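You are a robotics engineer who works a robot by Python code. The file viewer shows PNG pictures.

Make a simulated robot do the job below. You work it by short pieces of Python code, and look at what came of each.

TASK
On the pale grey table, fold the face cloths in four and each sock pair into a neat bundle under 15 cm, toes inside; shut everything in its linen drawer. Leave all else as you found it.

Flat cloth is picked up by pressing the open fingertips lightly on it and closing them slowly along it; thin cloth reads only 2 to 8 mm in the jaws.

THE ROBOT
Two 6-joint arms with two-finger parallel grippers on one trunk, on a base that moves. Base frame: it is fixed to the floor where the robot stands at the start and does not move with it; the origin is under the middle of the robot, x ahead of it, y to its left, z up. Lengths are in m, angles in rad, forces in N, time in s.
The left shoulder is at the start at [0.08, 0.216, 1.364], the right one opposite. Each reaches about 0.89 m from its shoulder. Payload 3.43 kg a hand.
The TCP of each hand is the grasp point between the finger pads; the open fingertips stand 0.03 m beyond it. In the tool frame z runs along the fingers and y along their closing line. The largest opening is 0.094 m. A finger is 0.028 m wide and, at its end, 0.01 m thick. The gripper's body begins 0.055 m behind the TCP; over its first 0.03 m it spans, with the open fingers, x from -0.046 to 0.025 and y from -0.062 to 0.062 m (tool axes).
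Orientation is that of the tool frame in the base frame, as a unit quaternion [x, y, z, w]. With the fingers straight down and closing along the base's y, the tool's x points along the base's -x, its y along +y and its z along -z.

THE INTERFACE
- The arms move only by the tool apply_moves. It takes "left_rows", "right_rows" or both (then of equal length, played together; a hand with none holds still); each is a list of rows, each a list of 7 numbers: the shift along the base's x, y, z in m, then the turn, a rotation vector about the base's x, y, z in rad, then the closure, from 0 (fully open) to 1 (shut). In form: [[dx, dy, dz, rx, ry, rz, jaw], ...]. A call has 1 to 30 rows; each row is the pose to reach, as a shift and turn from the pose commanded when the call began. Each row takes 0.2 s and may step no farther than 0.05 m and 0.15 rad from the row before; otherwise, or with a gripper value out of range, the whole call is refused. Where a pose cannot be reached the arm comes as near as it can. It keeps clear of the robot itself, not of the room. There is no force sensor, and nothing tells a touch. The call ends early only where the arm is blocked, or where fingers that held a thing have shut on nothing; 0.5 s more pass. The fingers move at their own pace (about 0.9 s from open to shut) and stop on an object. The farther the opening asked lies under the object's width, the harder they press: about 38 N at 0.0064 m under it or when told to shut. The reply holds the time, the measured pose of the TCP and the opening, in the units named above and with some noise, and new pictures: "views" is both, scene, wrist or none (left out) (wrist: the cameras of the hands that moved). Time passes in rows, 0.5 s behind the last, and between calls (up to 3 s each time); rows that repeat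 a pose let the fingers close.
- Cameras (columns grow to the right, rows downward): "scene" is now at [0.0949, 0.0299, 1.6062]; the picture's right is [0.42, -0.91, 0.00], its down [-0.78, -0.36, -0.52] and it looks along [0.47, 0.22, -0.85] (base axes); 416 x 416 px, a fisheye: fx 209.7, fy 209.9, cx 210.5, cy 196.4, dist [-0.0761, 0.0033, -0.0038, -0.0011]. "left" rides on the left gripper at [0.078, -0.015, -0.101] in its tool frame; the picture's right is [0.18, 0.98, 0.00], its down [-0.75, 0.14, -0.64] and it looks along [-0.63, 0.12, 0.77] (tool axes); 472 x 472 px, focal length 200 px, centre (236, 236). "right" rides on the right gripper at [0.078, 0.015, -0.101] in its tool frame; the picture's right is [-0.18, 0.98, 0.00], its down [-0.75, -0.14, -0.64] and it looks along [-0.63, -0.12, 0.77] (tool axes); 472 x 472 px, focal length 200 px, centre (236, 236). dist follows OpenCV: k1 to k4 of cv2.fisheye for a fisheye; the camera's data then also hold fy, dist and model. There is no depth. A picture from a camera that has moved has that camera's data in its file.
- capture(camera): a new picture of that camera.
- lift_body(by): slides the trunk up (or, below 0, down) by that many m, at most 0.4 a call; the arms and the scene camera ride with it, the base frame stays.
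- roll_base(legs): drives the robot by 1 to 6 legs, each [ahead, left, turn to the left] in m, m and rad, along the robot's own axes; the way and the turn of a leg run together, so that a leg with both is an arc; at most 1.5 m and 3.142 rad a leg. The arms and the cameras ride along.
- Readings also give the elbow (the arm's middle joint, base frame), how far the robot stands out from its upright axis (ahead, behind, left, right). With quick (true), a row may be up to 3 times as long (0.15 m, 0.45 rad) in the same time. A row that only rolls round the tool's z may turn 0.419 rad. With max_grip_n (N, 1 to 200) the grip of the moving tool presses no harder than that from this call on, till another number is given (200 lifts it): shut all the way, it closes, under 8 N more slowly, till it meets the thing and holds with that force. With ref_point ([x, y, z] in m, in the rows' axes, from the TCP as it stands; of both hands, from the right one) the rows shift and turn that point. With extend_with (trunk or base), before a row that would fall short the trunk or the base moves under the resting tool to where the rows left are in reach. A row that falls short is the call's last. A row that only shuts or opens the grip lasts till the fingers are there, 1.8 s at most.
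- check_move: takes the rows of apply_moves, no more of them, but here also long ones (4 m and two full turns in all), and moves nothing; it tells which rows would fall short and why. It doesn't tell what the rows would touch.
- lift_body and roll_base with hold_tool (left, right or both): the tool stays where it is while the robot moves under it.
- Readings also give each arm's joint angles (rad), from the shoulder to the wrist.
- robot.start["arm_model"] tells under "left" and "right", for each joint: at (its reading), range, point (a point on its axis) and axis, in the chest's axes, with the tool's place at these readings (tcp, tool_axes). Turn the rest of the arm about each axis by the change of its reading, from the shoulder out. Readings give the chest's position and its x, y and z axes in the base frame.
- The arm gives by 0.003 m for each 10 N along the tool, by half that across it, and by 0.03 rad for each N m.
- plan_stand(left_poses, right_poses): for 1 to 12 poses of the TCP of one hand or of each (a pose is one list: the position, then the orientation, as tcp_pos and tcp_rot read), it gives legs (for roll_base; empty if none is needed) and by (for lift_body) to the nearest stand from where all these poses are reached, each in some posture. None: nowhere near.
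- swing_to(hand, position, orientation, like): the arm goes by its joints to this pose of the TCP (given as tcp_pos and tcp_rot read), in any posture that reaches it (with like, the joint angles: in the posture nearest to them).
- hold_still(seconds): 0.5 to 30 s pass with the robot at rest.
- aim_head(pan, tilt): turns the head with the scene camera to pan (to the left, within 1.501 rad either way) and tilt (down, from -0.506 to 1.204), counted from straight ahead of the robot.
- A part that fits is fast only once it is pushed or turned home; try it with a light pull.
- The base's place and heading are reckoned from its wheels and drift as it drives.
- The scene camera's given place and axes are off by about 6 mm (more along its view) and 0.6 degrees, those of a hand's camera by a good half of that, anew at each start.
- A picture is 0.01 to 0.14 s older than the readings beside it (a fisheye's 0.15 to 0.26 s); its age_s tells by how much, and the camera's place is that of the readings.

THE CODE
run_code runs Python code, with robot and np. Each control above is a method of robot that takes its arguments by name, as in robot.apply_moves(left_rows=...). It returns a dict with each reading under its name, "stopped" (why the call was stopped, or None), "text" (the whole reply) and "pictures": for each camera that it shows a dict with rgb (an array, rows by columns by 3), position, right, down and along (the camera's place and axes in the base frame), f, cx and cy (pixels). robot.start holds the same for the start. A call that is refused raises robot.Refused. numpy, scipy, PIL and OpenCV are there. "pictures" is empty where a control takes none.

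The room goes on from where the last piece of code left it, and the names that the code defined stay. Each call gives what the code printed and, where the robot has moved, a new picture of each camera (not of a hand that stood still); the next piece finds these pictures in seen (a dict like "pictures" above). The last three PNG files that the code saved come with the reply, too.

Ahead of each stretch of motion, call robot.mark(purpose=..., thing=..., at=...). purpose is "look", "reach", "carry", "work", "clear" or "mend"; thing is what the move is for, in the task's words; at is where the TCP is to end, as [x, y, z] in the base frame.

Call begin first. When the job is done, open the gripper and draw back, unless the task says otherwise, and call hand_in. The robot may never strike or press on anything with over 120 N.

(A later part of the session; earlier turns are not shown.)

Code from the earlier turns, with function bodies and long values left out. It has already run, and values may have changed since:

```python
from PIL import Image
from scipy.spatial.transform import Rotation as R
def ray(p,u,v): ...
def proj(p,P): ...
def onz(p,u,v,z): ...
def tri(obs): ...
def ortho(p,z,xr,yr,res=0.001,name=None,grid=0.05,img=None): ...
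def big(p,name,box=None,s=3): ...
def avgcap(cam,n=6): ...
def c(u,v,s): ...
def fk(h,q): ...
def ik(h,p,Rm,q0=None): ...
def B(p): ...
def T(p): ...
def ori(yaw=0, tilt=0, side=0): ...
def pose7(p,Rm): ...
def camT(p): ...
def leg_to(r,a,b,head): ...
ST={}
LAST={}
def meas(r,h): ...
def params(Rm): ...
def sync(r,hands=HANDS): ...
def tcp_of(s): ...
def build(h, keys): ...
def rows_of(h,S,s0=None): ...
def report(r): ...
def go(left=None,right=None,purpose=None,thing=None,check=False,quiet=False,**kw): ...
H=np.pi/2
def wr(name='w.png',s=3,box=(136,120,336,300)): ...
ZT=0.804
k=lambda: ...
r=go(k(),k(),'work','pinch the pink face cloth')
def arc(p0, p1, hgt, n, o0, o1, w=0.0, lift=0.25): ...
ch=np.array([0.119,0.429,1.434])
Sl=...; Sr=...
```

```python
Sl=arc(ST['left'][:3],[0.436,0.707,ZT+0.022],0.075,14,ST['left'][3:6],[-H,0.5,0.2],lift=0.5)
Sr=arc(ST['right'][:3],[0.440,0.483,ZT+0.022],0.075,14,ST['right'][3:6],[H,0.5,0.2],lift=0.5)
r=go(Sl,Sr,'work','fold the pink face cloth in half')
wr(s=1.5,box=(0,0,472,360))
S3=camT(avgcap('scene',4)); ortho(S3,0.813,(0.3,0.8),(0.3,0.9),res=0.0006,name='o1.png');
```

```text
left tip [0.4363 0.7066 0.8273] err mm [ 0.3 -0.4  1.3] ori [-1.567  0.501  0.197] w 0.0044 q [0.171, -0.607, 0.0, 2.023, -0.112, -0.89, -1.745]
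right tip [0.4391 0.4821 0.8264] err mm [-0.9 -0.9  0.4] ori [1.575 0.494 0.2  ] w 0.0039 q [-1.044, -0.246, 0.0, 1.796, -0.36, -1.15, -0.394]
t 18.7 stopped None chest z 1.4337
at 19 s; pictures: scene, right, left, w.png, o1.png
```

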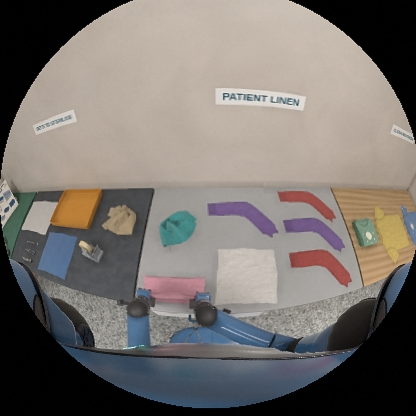

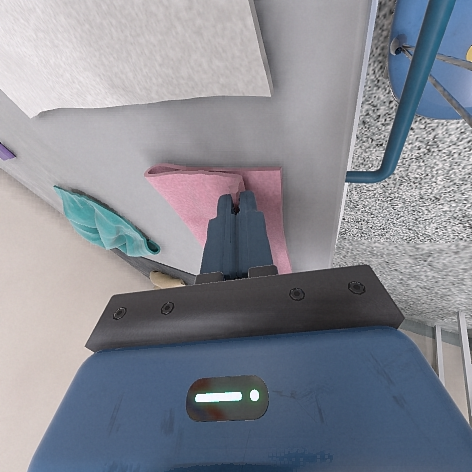

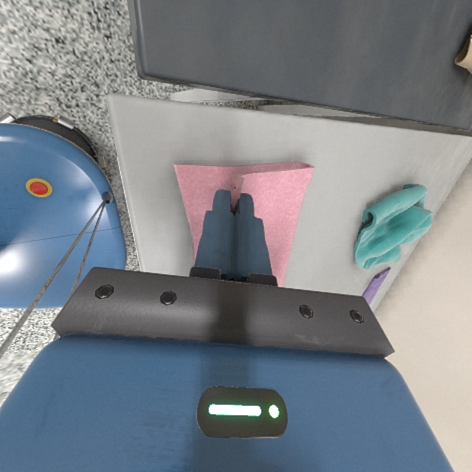

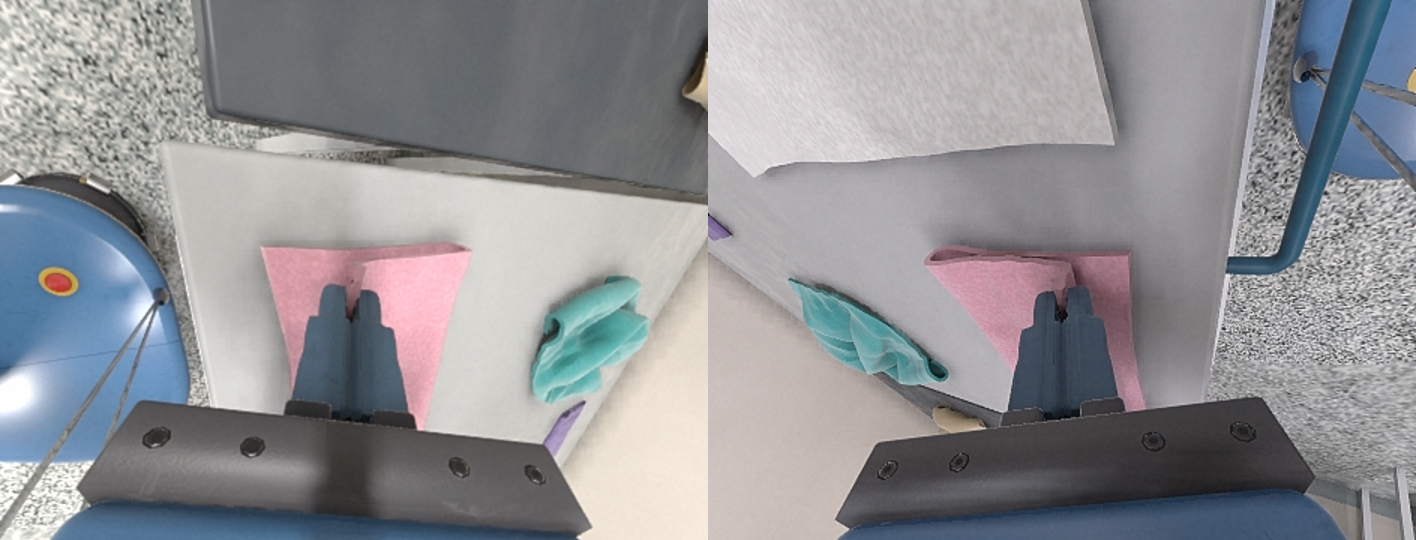

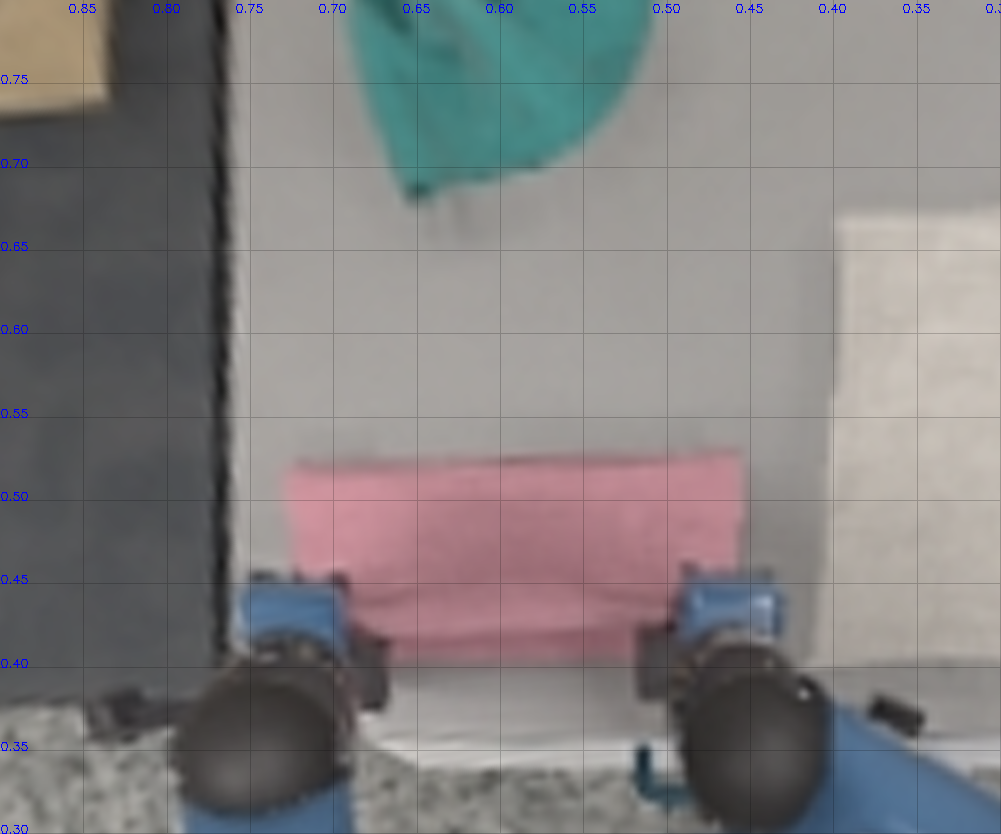

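```python
kl=[(2,dict(w=0.03,d=[-0.003,0,0.003])),(4,dict(w=0.035,d=[-0.018,0,0.004])),(6,dict(d=[-0.018,0,0.02])),(10,dict(p=[0.43,0.72,0.89],tilt=0.2,side=0.1))]
kr=[(2,dict(w=0.03,d=[-0.003,0,0.003])),(4,dict(w=0.035,d=[-0.018,0,0.004])),(6,dict(d=[-0.018,0,0.02])),(10,dict(p=[0.43,0.46,0.88],tilt=0.2,side=0.1))]
go(kl,kr,check=True)
```

```text
left max step [0.023 0.124]
right max step [0.021 0.124]
left hand would fall short: row 6, 7, 8, 9 (row 6: the arm would meet the robot's body; short by 0.008 m and 0.0 rad; another posture of the arm reaches the last pose; with extend_with the robot looks for a place from which the rows are in reach)
right hand would fall short: row 4, 5, 6, 7, 8 (row 4: the arm would meet the robot's body; short by 0.008 m and 0.0 rad; another posture of the arm reaches the last pose; with extend_with the robot looks for a place from which the rows are in reach)
at 19 s; pictures: scene
```

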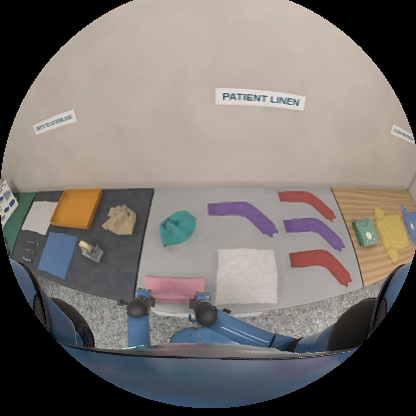

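```python
kl=[(2,dict(w=0.03,d=[-0.003,0,0.003],tilt=0.48)),(4,dict(w=0.035,d=[-0.018,0,0.002],tilt=0.35)),(6,dict(d=[-0.016,0,0.02],tilt=0.22)),(10,dict(p=[0.44,0.72,0.89],tilt=0.15,side=0.1))]
kr=[(2,dict(w=0.03,d=[-0.003,0,0.003],tilt=0.48)),(4,dict(w=0.035,d=[-0.018,0,0.002],tilt=0.35)),(6,dict(d=[-0.016,0,0.02],tilt=0.22)),(10,dict(p=[0.44,0.46,0.88],tilt=0.15,side=0.1))]
def ok(left=None,right=None):
    S={h:(k if isinstance(k,np.ndarray) else build(h,k)) for h,k in (('left',left),('right',right)) if k is not None}
    n=max(len(s) for s in S.values())
    a={h+'_rows':rows_of(h,np.vstack([S[h]]+[S[h][-1:]]*(n-len(S[h]))))[0] for h in S}
    t=robot.check_move(**a)['text']
    if 'every row is in reach' not in t: print(t); return False
    return True
if ok(kl,kr):
    r=go(kl,kr,'clear','pink face cloth')
    wr(s=1.5,box=(0,0,472,360))
    S3=camT(avgcap('scene',4)); ortho(S3,0.813,(0.3,0.8),(0.3,0.9),res=0.0006,name='o1.png');
```

```text
left tip [0.4398 0.7195 0.8913] err mm [-0.2 -0.5  1.3] ori [-1.574  0.153  0.099] w 0.0333 q [0.244, -0.38, 0.0, 2.189, -0.058, -1.635, -1.838]
right tip [0.4393 0.4587 0.8805] err mm [-0.7 -1.3  0.5] ori [1.568 0.146 0.102] w 0.0338 q [-0.813, -0.131, 0.0, 1.95, -0.037, -1.646, -0.749]
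t 21.3 stopped None chest z 1.4337
at 21 s; pictures: scene, right, left, w.png, o1.png
```

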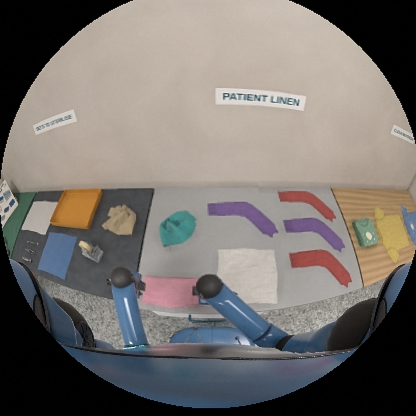

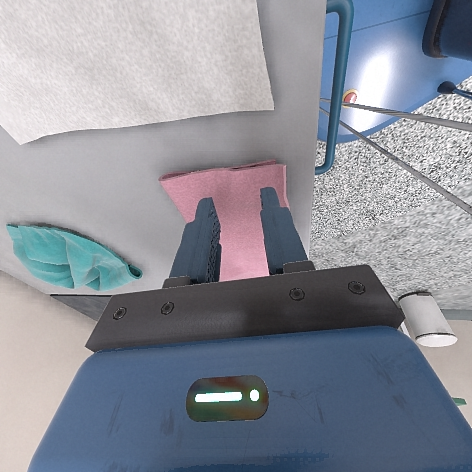

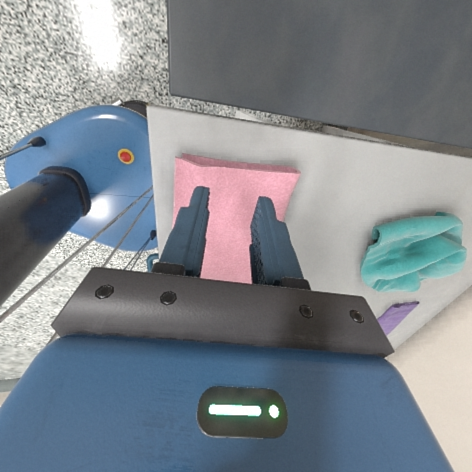

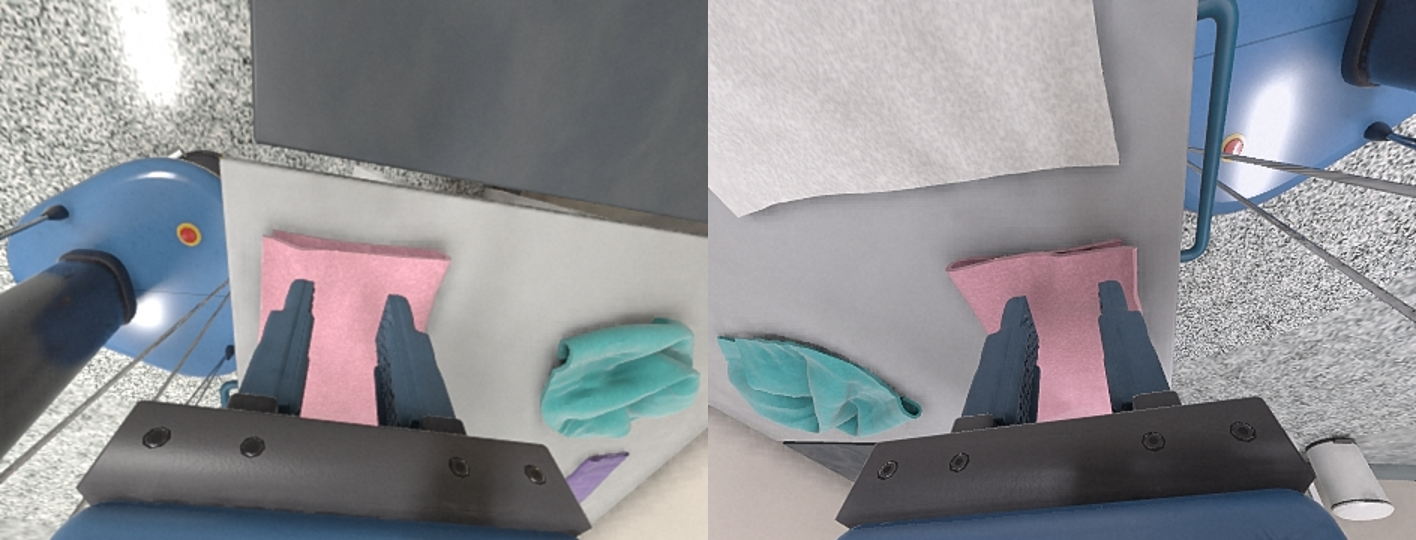

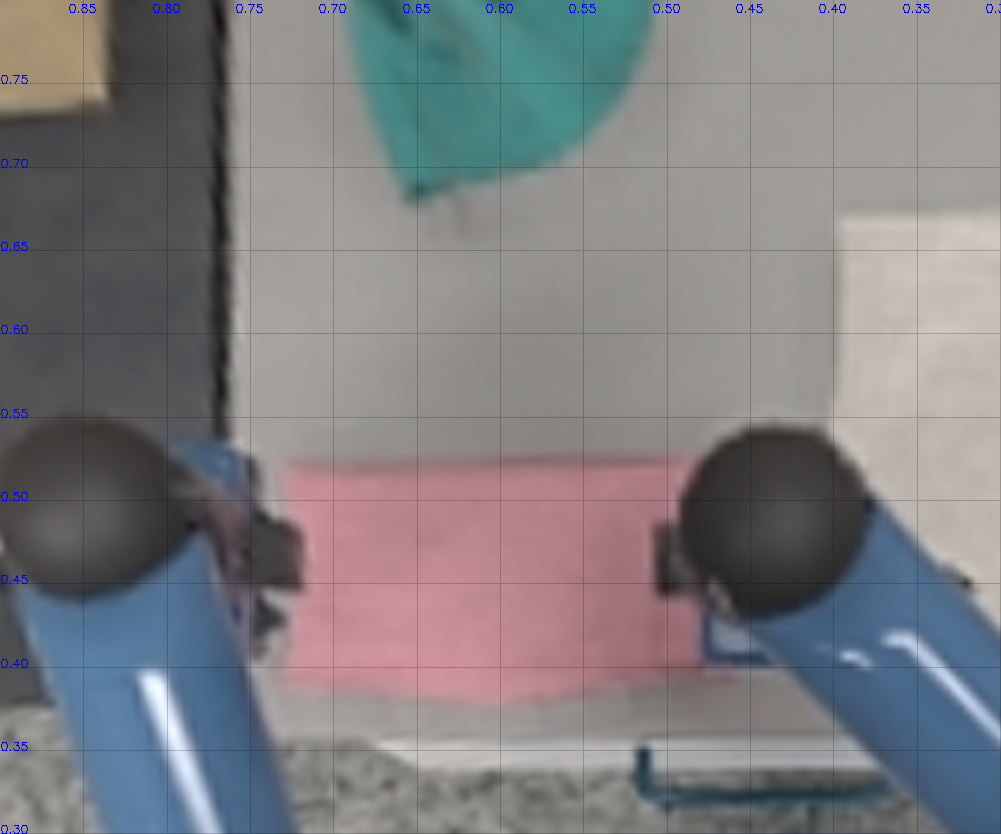

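```python
def both(z,ar,bl,br,res=0.0005,name='o1.png'):
    global Lc,Rc
    Lc=camT(avgcap('left',2)); Rc=camT(avgcap('right',2))
    Image.fromarray(np.hstack([ortho(Lc,z,ar,bl,res=res),ortho(Rc,z,ar,br,res=res)])).save(name)
both(0.816,(0.33,0.72),(0.55,0.8),(0.1,0.6))
```

```text
at 21 s; pictures: o1.png
```

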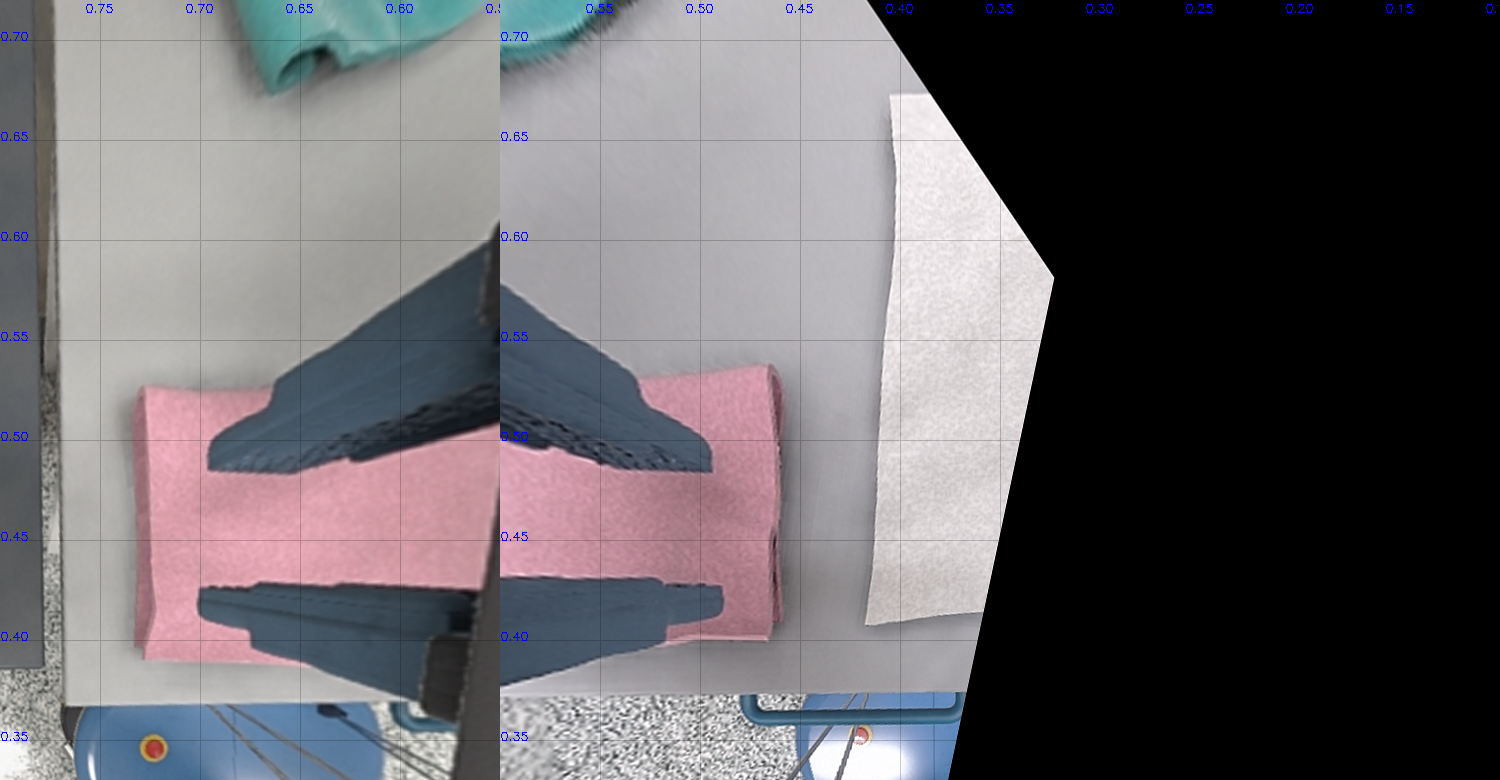

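```python
kl=[(6,dict(p=[0.465,0.57,0.875],yaw=-0.8,tilt=0.06,side=0.03,w=0.045)),(12,dict(p=[0.465,0.480,0.835],yaw=0,tilt=0,side=0)),(15,dict(z=ZT-0.0015))]
kr=[(6,dict(p=[0.54,0.27,0.89],tilt=0.05,side=0.03,w=0.04)),(13,dict(p=[0.65,0.15,0.86],tilt=0,side=0))]
def pinch_keys(t0,w,dirv,n=6):
    # close slowly; the TCP shifts along dirv so that the inner finger stays put
    dv=np.array([dirv[0],dirv[1],0.0])
    return [(t0+1,dict(w=w-0.005,d=dv*0.001)),(t0+n,dict(w=0.012,d=dv*(w-0.018)/2)),(t0+n+1,dict(w=0.0,d=dv*0.003)),(t0+n+3,dict(d=dv*0.002))]
kl+=pinch_keys(16,0.045,[0,1]); kl.insert(3,(16,{}))
if ok(kl,kr):
    r=go(kl,kr,'reach','pink face cloth'); wr(s=2,box=(60,60,410,320))
```

```text
left max step [0.03  0.175]
Traceback (most recent call last):
  File "code23", line 10, in <module>
    r=go(kl,kr,'reach','pink face cloth'); wr(s=2,box=(60,60,410,320))
  File "code8", line 52, in go
    r=robot.apply_moves(views='none',**args,**kw); LAST['r']=r
Refused: row 7 steps farther than a row can; nothing moved
at 21 s; pictures: scene
```

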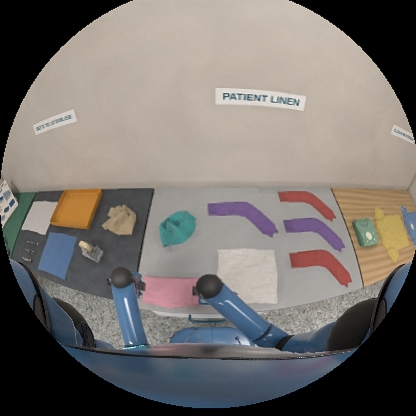

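```python
def prep(left,right,lim=(0.046,0.138)):
    S={h:(k if isinstance(k,np.ndarray) else build(h,k)) for h,k in (('left',left),('right',right)) if k is not None}
    n=max(len(s) for s in S.values())
    for h in S: S[h]=np.vstack([ST[h]]+[S[h]]+[S[h][-1:]]*(n-len(S[h])))
    cost=np.ones(n)
    for h in S:
        P=[tcp_of(s) for s in S[h]]
        for i in range(n):
            cost[i]=max(cost[i],np.linalg.norm(P[i+1][0]-P[i][0])/lim[0],R.from_matrix(P[i+1][1]@P[i][1].T).magnitude()/lim[1])
    if cost.max()>1.06:
        last=np.nonzero(cost>1)[0][-1]+1
        cum=np.r_[0,np.cumsum(cost[:last])]; m=int(np.ceil(cum[-1]))
        tt=np.r_[np.interp(np.linspace(0,cum[-1],m+1),cum,np.arange(last+1)),np.arange(last+1,n+1)]
        for h in S: S[h]=np.stack([np.interp(tt,np.arange(n+1),S[h][:,j]) for j in range(7)],1)
    return {h:S[h][1:] for h in S}
def go(left=None,right=None,purpose=None,thing=None,check=False,quiet=False,main=None,**kw):
    S=prep(left,right,(0.14,0.42) if kw.get('quick') else (0.046,0.138)); n=len(next(iter(S.values())))
    if n>30: raise Exception('too many rows %d'%n)
    args={h+'_rows':rows_of(h,S[h])[0] for h in S}
    t=robot.check_move(**args)['text']
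    if check: print(n,'rows;',t); return 'every row is in reach' in t
    if 'every row is in reach' not in t and not kw.pop('force',False): raise Exception(t)
    kw.pop('force',None)
    if purpose:
        h=main or list(S)[0]; robot.mark(purpose=purpose,thing=thing,at=[float(x) for x in B(tcp_of(S[h][-1])[0])])
    r=robot.apply_moves(views='none',**args,**kw); LAST['r']=r
    for h in S: ST[h]=S[h][-1].copy()
    if r['stopped']: print('STOPPED',r['text']); report(r); raise Exception('stopped')
    if not quiet: report(r)
    return r
r=go(kl,kr,'reach','pink face cloth'); wr(s=2,box=(60,60,410,320))
```

```text
left tip [0.4669 0.4967 0.8071] err mm [ 1.9 -2.8  4.6] ori [ 0.002  0.005 -0.003] w 0.0054 q [-0.496, -0.129, 0.0, 1.73, 0.002, -1.595, 0.492]
right tip [0.6487 0.1487 0.8604] err mm [-1.3 -1.3  0.4] ori [ 1.571e+00 -1.000e-03 -2.000e-03] w 0.0388 q [0.141, 0.288, 0.0, 1.396, -0.002, -1.684, -1.709]
t 26.8 stopped None chest z 1.4337
at 27 s; pictures: scene, right, left, w.png
```

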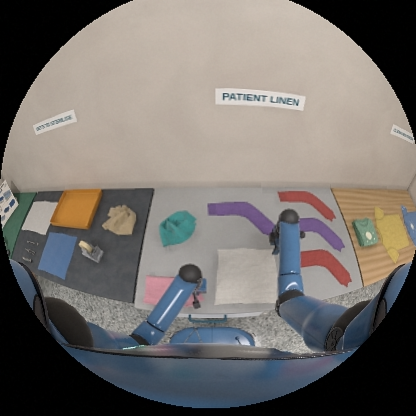

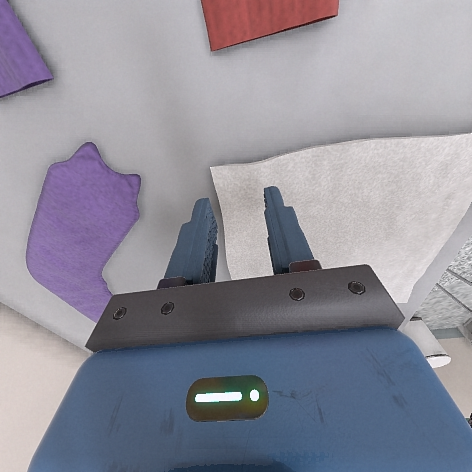

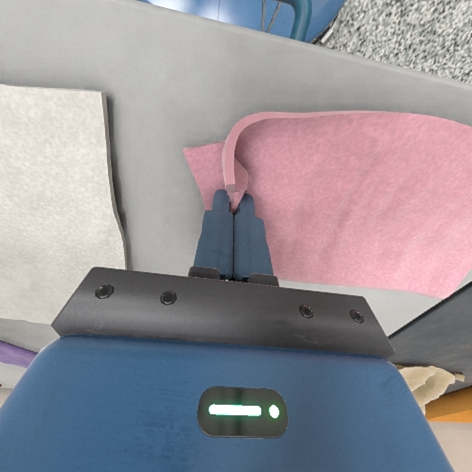

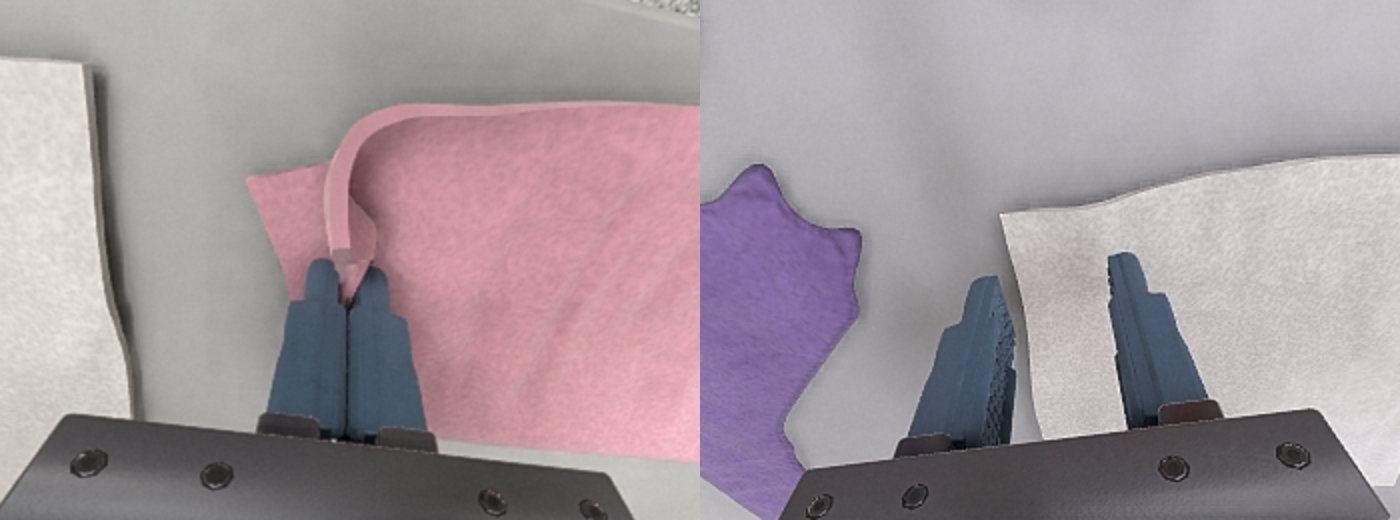

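```python
Lc=camT(avgcap('left',2)); print(onz(Lc,184,149,0.811), onz(Lc,201,205,0.811))
r=go([(3,dict(d=[0,0.012,0.032]))],None,'work','fold the pink face cloth in four'); wr(s=2,box=(60,60,410,320))
```

```text
[0.43278678 0.45679322 0.811     ] [0.4707229 0.4700384 0.811    ]
left tip [0.4655 0.5104 0.8356] err mm [ 0.5 -1.1  1.1] ori [0.002 0.002 0.   ] w 0.0051 q [-0.459, -0.152, 0.0, 1.841, 0.0, -1.688, 0.457]
right tip [0.6492 0.1489 0.8605] err mm [-0.8 -1.1  0.5] ori [ 1.571e+00 -1.000e-03 -2.000e-03] w 0.0388 q [0.141, 0.288, 0.0, 1.396, -0.002, -1.684, -1.709]
t 27.7 stopped None chest z 1.4337
at 28 s; pictures: scene, left, w.png
```

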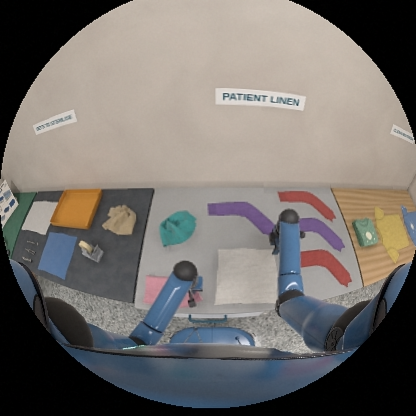

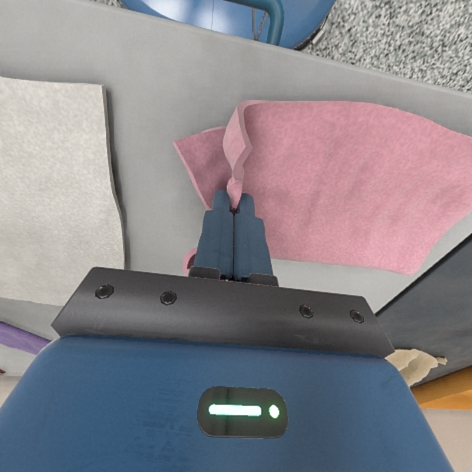

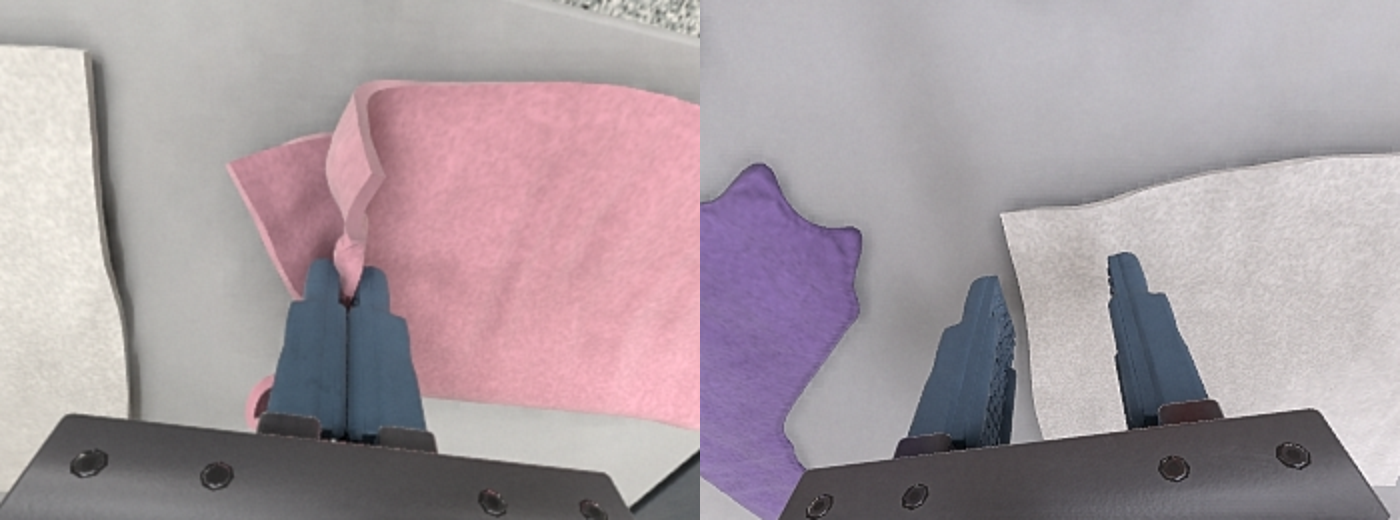

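```python
Ld=camT(avgcap('left',3)); S3=camT(avgcap('scene',4))
for z in [0.811,0.82,0.83]: print(onz(Ld,173.5,143,z), onz(Ld,206,208,z))
ortho(Ld,0.812,(0.35,0.6),(0.38,0.76),res=0.0004,name='o1.png');
big(S3,'s1.png',box=(135,255,225,325),s=11)
big(Ld,'l0.png',box=(150,80,330,300),s=4.5)
```

```text
[0.43831584 0.45756165 0.811     ] [0.48975382 0.48613538 0.811     ]
[0.43543315 0.45971072 0.82      ] [0.48390735 0.48663808 0.82      ]
[0.43223016 0.46209858 0.83      ] [0.47741127 0.48719664 0.83      ]
at 28 s; pictures: o1.png, s1.png, l0.png
```

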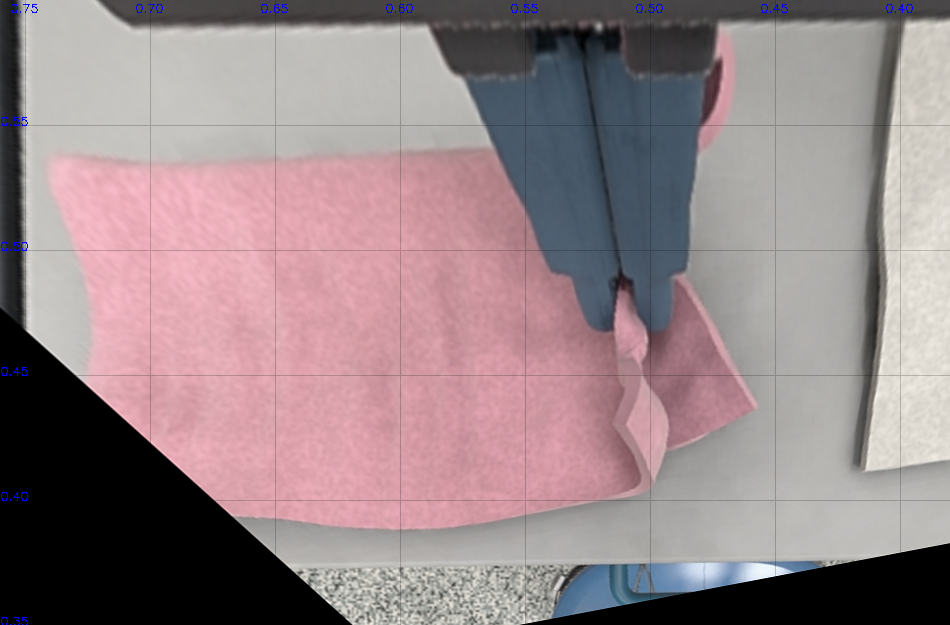

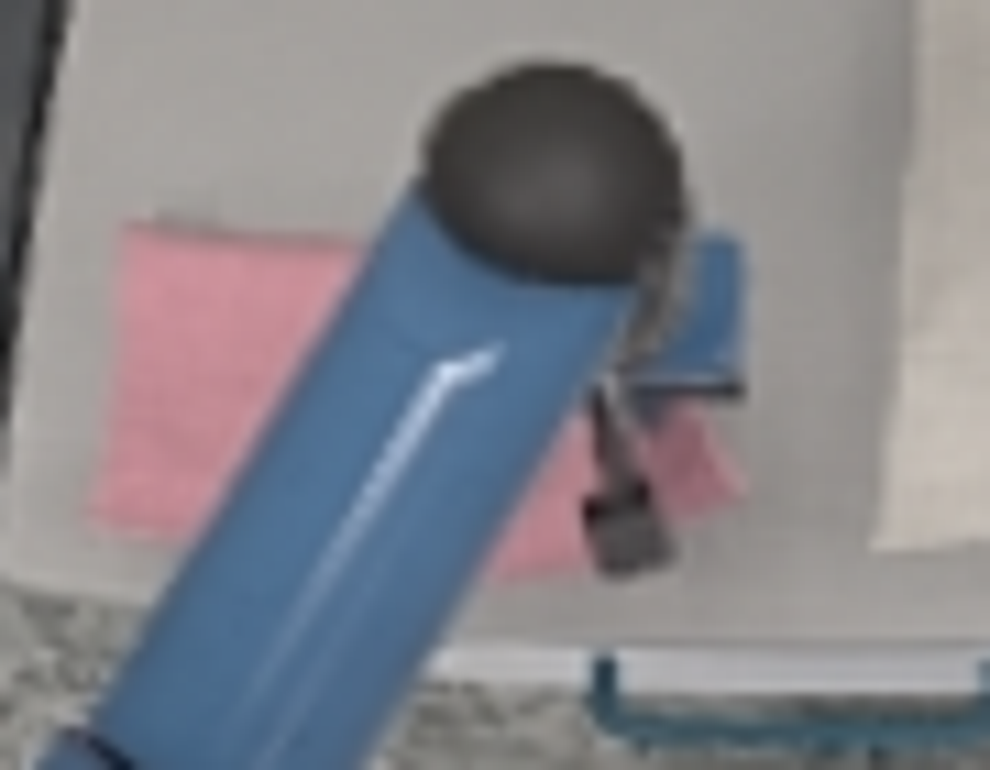

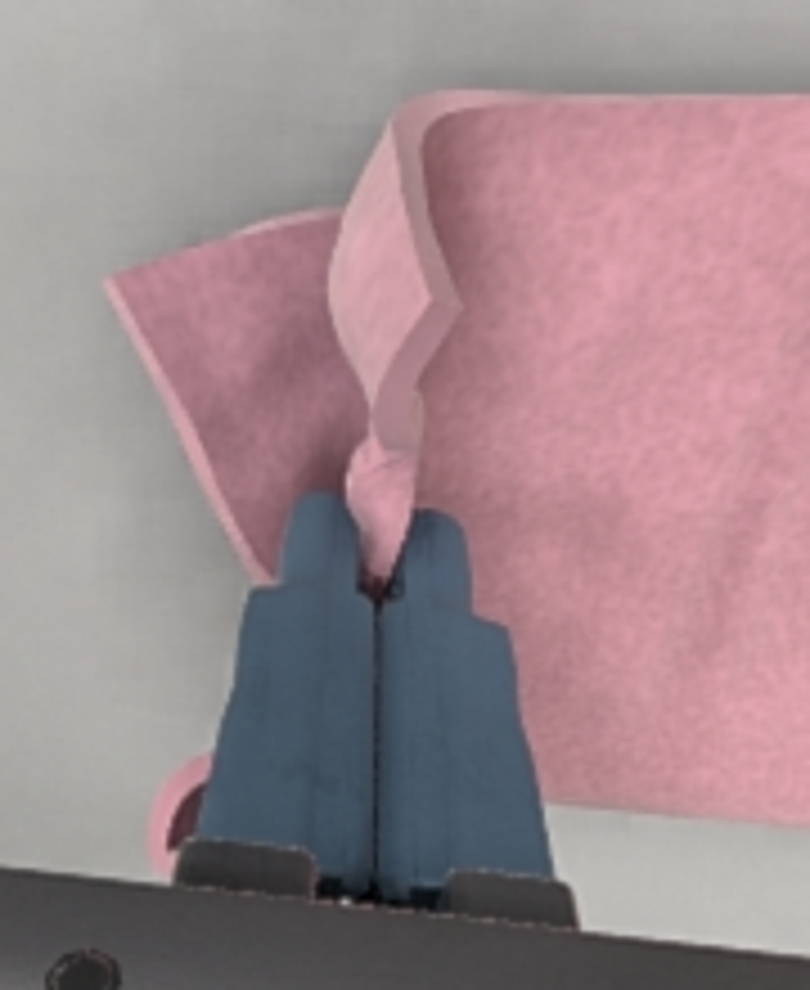

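```python
r=go([(5,dict(p=[0.463,0.555,0.885],side=-0.15))],None,'work','fold the pink face cloth in four')
Ld=camT(avgcap('left',3)); S3=camT(avgcap('scene',4))
big(S3,'s1.png',box=(135,255,225,325),s=11)
big(Ld,'l0.png',box=(100,40,380,320),s=3.5)
```

```text
left tip [0.4627 0.5543 0.8863] err mm [-0.3 -0.7  1.3] ori [-0.001  0.001 -0.147] w 0.0048 q [-0.206, -0.22, 0.0, 2.054, 0.147, -1.799, 0.237]
right tip [0.6492 0.1491 0.8604] err mm [-0.8 -0.9  0.4] ori [ 1.571e+00 -1.000e-03 -2.000e-03] w 0.0388 q [0.141, 0.288, 0.0, 1.396, -0.002, -1.684, -1.709]
t 29.2 stopped None chest z 1.4337
at 29 s; pictures: scene, left, s1.png, l0.png
```

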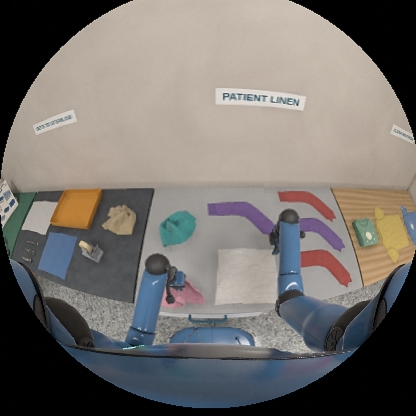

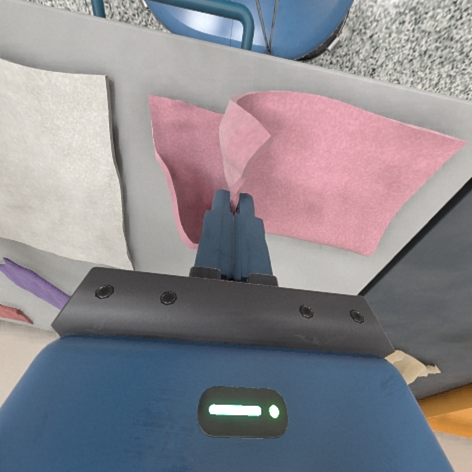

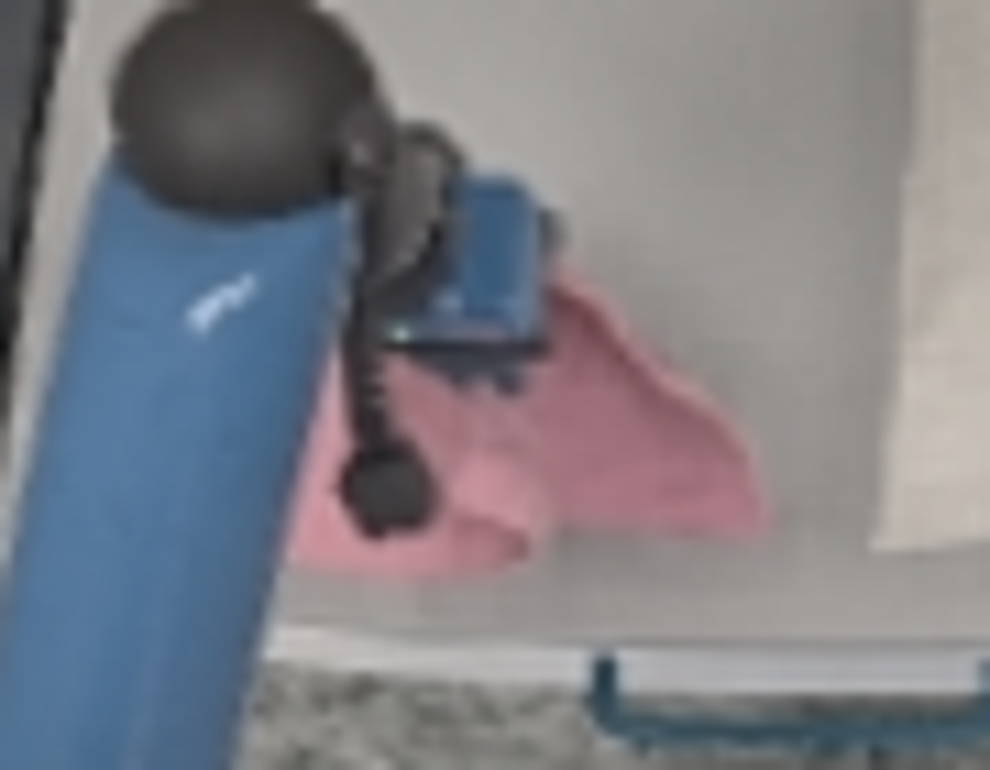

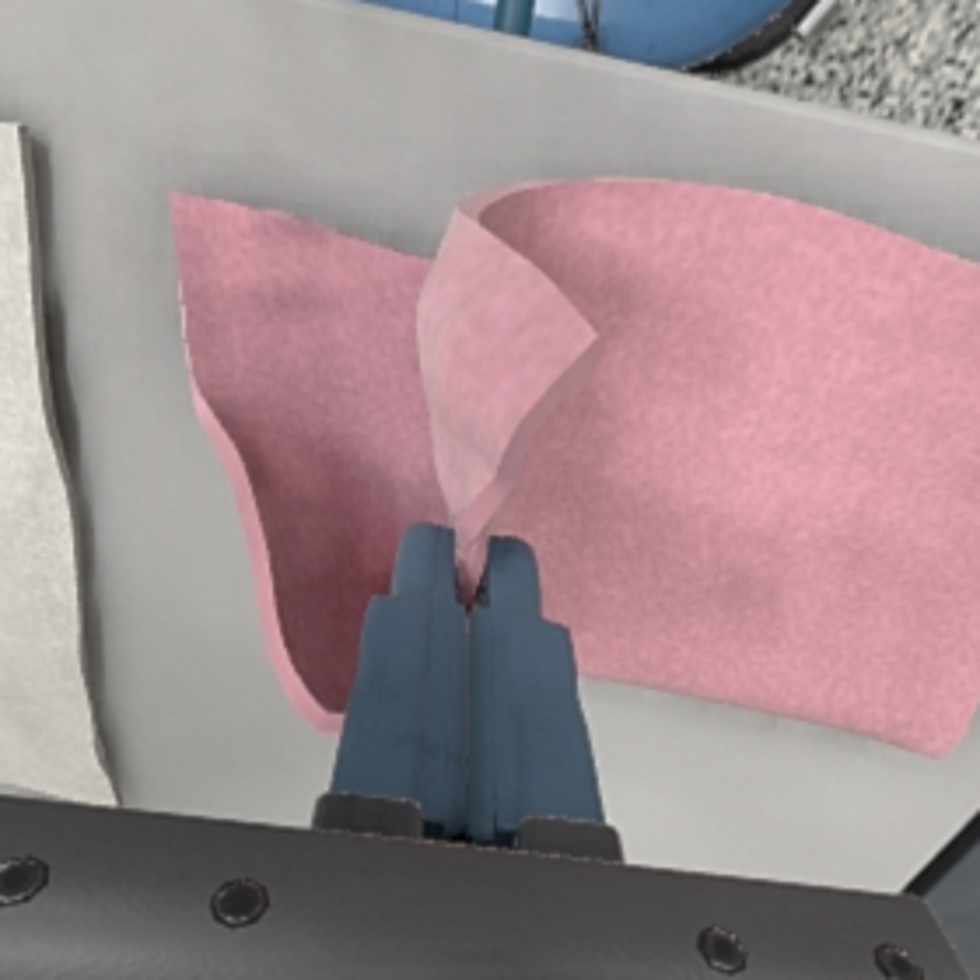

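```python
kl=[(4,dict(p=[0.465,0.505,0.845],side=-0.02)),(7,dict(p=[0.465,0.492,ZT+0.018],side=0.05)),(10,dict(p=[0.462,0.478,ZT+0.024],side=0.1,w=0.062))]
r=go(kl,None,'mend','pink face cloth: take both layers')
Ld=camT(avgcap('left',3))
big(Ld,'l0.png',box=(100,40,380,320),s=3.5)
ortho(Ld,0.812,(0.35,0.6),(0.38,0.76),res=0.0004,name='o1.png');
```

```text
left tip [0.4618 0.4773 0.8284] err mm [-0.2 -0.7  0.4] ori [ 0.002 -0.001  0.102] w 0.0621 q [-0.62, -0.079, 0.0, 1.744, -0.084, -1.723, 0.609]
right tip [0.6492 0.1489 0.8603] err mm [-0.8 -1.1  0.3] ori [ 1.571e+00 -1.000e-03 -2.000e-03] w 0.0388 q [0.141, 0.288, 0.0, 1.396, -0.002, -1.684, -1.709]
t 31.6 stopped None chest z 1.4337
at 32 s; pictures: scene, left, l0.png, o1.png
```

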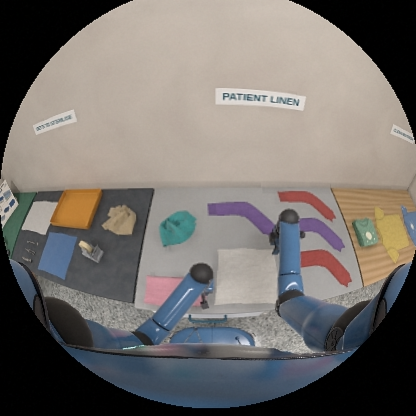

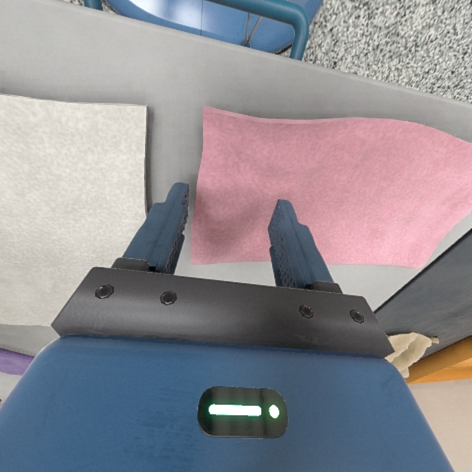

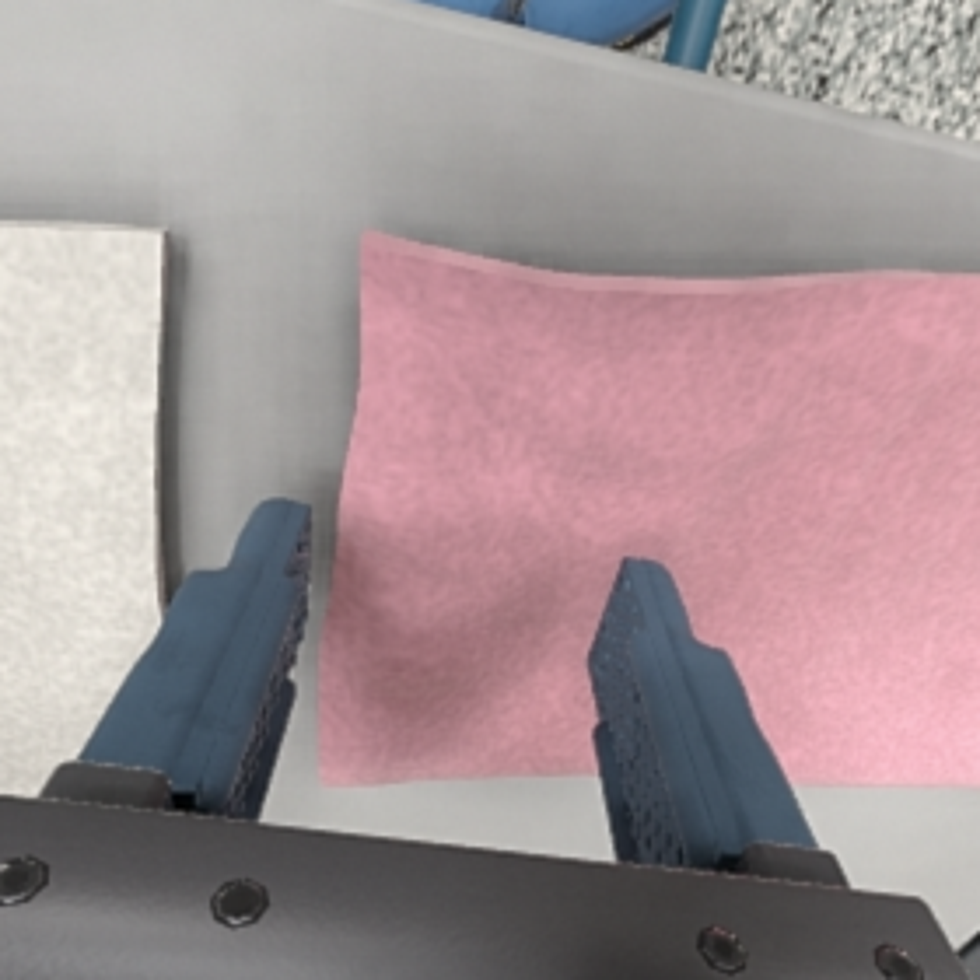

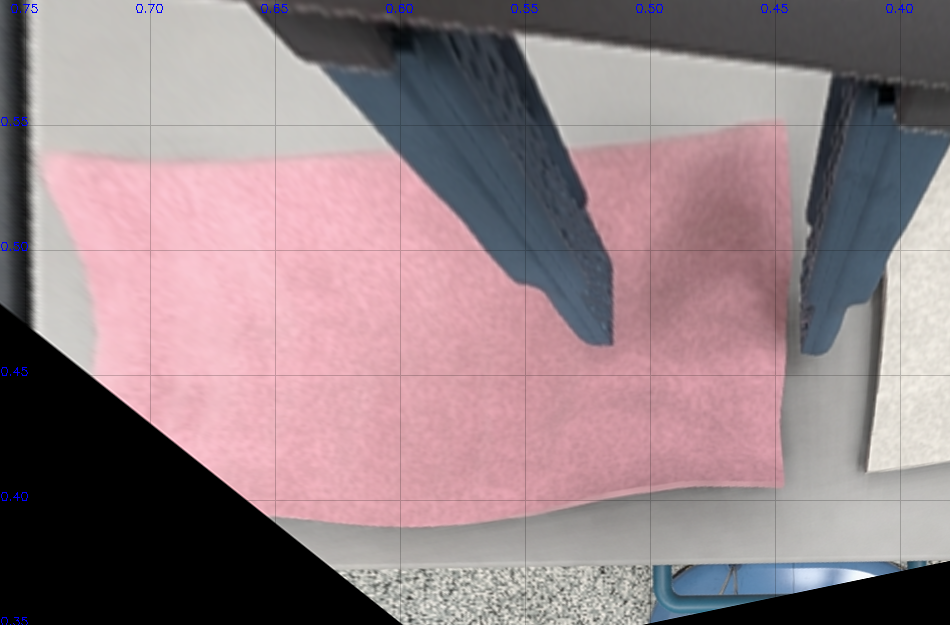

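```python
kl=[(3,dict(p=[0.468,0.473,0.8025],side=0.085)),(4,dict(w=0.058,b=0.4745)),(8,dict(w=0.033,b=0.487,side=0.13)),(11,dict(w=0.013,b=0.497,side=0.24)),(12,dict(w=0.0,b=0.500,side=0.26)),(14,dict(b=0.502))]
r=go(kl,None,'mend','pink face cloth: take both layers')
Ld=camT(avgcap('left',3))
big(Ld,'l0.png',box=(100,40,380,320),s=3.5)
```

```text
left tip [0.4685 0.5002 0.8051] err mm [ 0.5 -1.8  2.6] ori [0.004 0.005 0.256] w 0.0097 q [-0.641, -0.04, 0.0, 1.607, -0.209, -1.716, 0.623]
right tip [0.649  0.1489 0.8604] err mm [-1.  -1.1  0.4] ori [ 1.571e+00 -1.000e-03 -2.000e-03] w 0.0388 q [0.141, 0.288, 0.0, 1.396, -0.002, -1.684, -1.709]
t 34.6 stopped None chest z 1.4338
at 35 s; pictures: scene, left, l0.png
```

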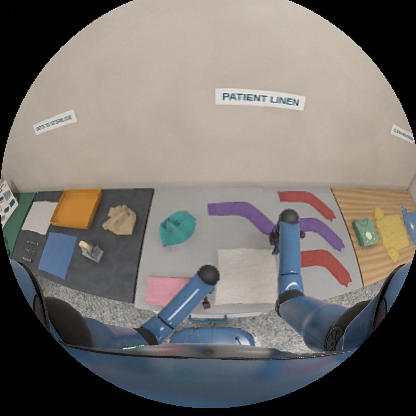

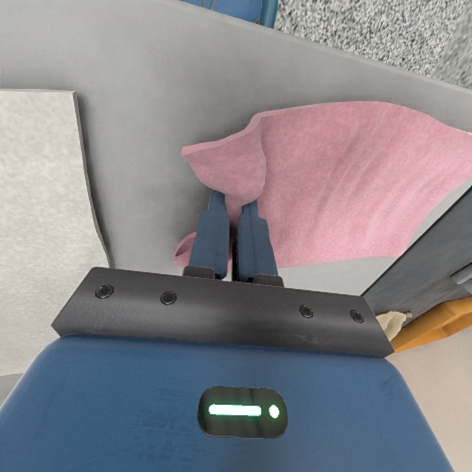

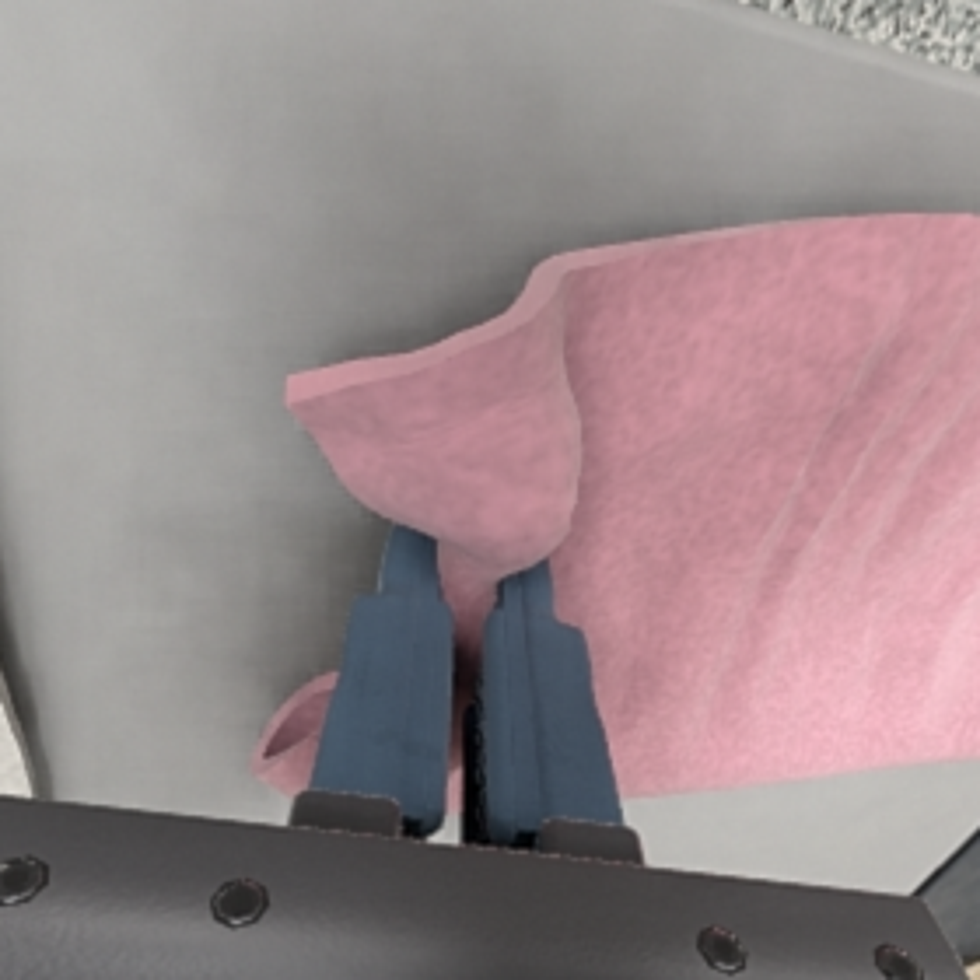

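```python
Sl=arc(ST['left'][:3],[0.460,0.671,ZT+0.032],0.065,14,ST['left'][3:6],[0,0,-0.9],lift=0.5)
r=go(Sl,None,'work','fold the pink face cloth in four')
Ld=camT(avgcap('left',3)); S3=camT(avgcap('scene',4))
big(S3,'s1.png',box=(125,255,215,325),s=11)
big(Ld,'l0.png',box=(100,40,380,320),s=3.5)
```

```text
left tip [0.4598 0.6701 0.8372] err mm [-0.2 -0.9  1.2] ori [ 0.    -0.001 -0.898] w 0.0083 q [0.667, -0.016, 0.0, 1.426, 0.724, -1.962, -0.579]
right tip [0.6493 0.1491 0.8603] err mm [-0.7 -0.9  0.3] ori [ 1.571e+00 -1.000e-03 -2.000e-03] w 0.0388 q [0.141, 0.288, 0.0, 1.396, -0.002, -1.684, -1.709]
t 38.5 stopped None chest z 1.4337
at 39 s; pictures: scene, left, s1.png, l0.png
```

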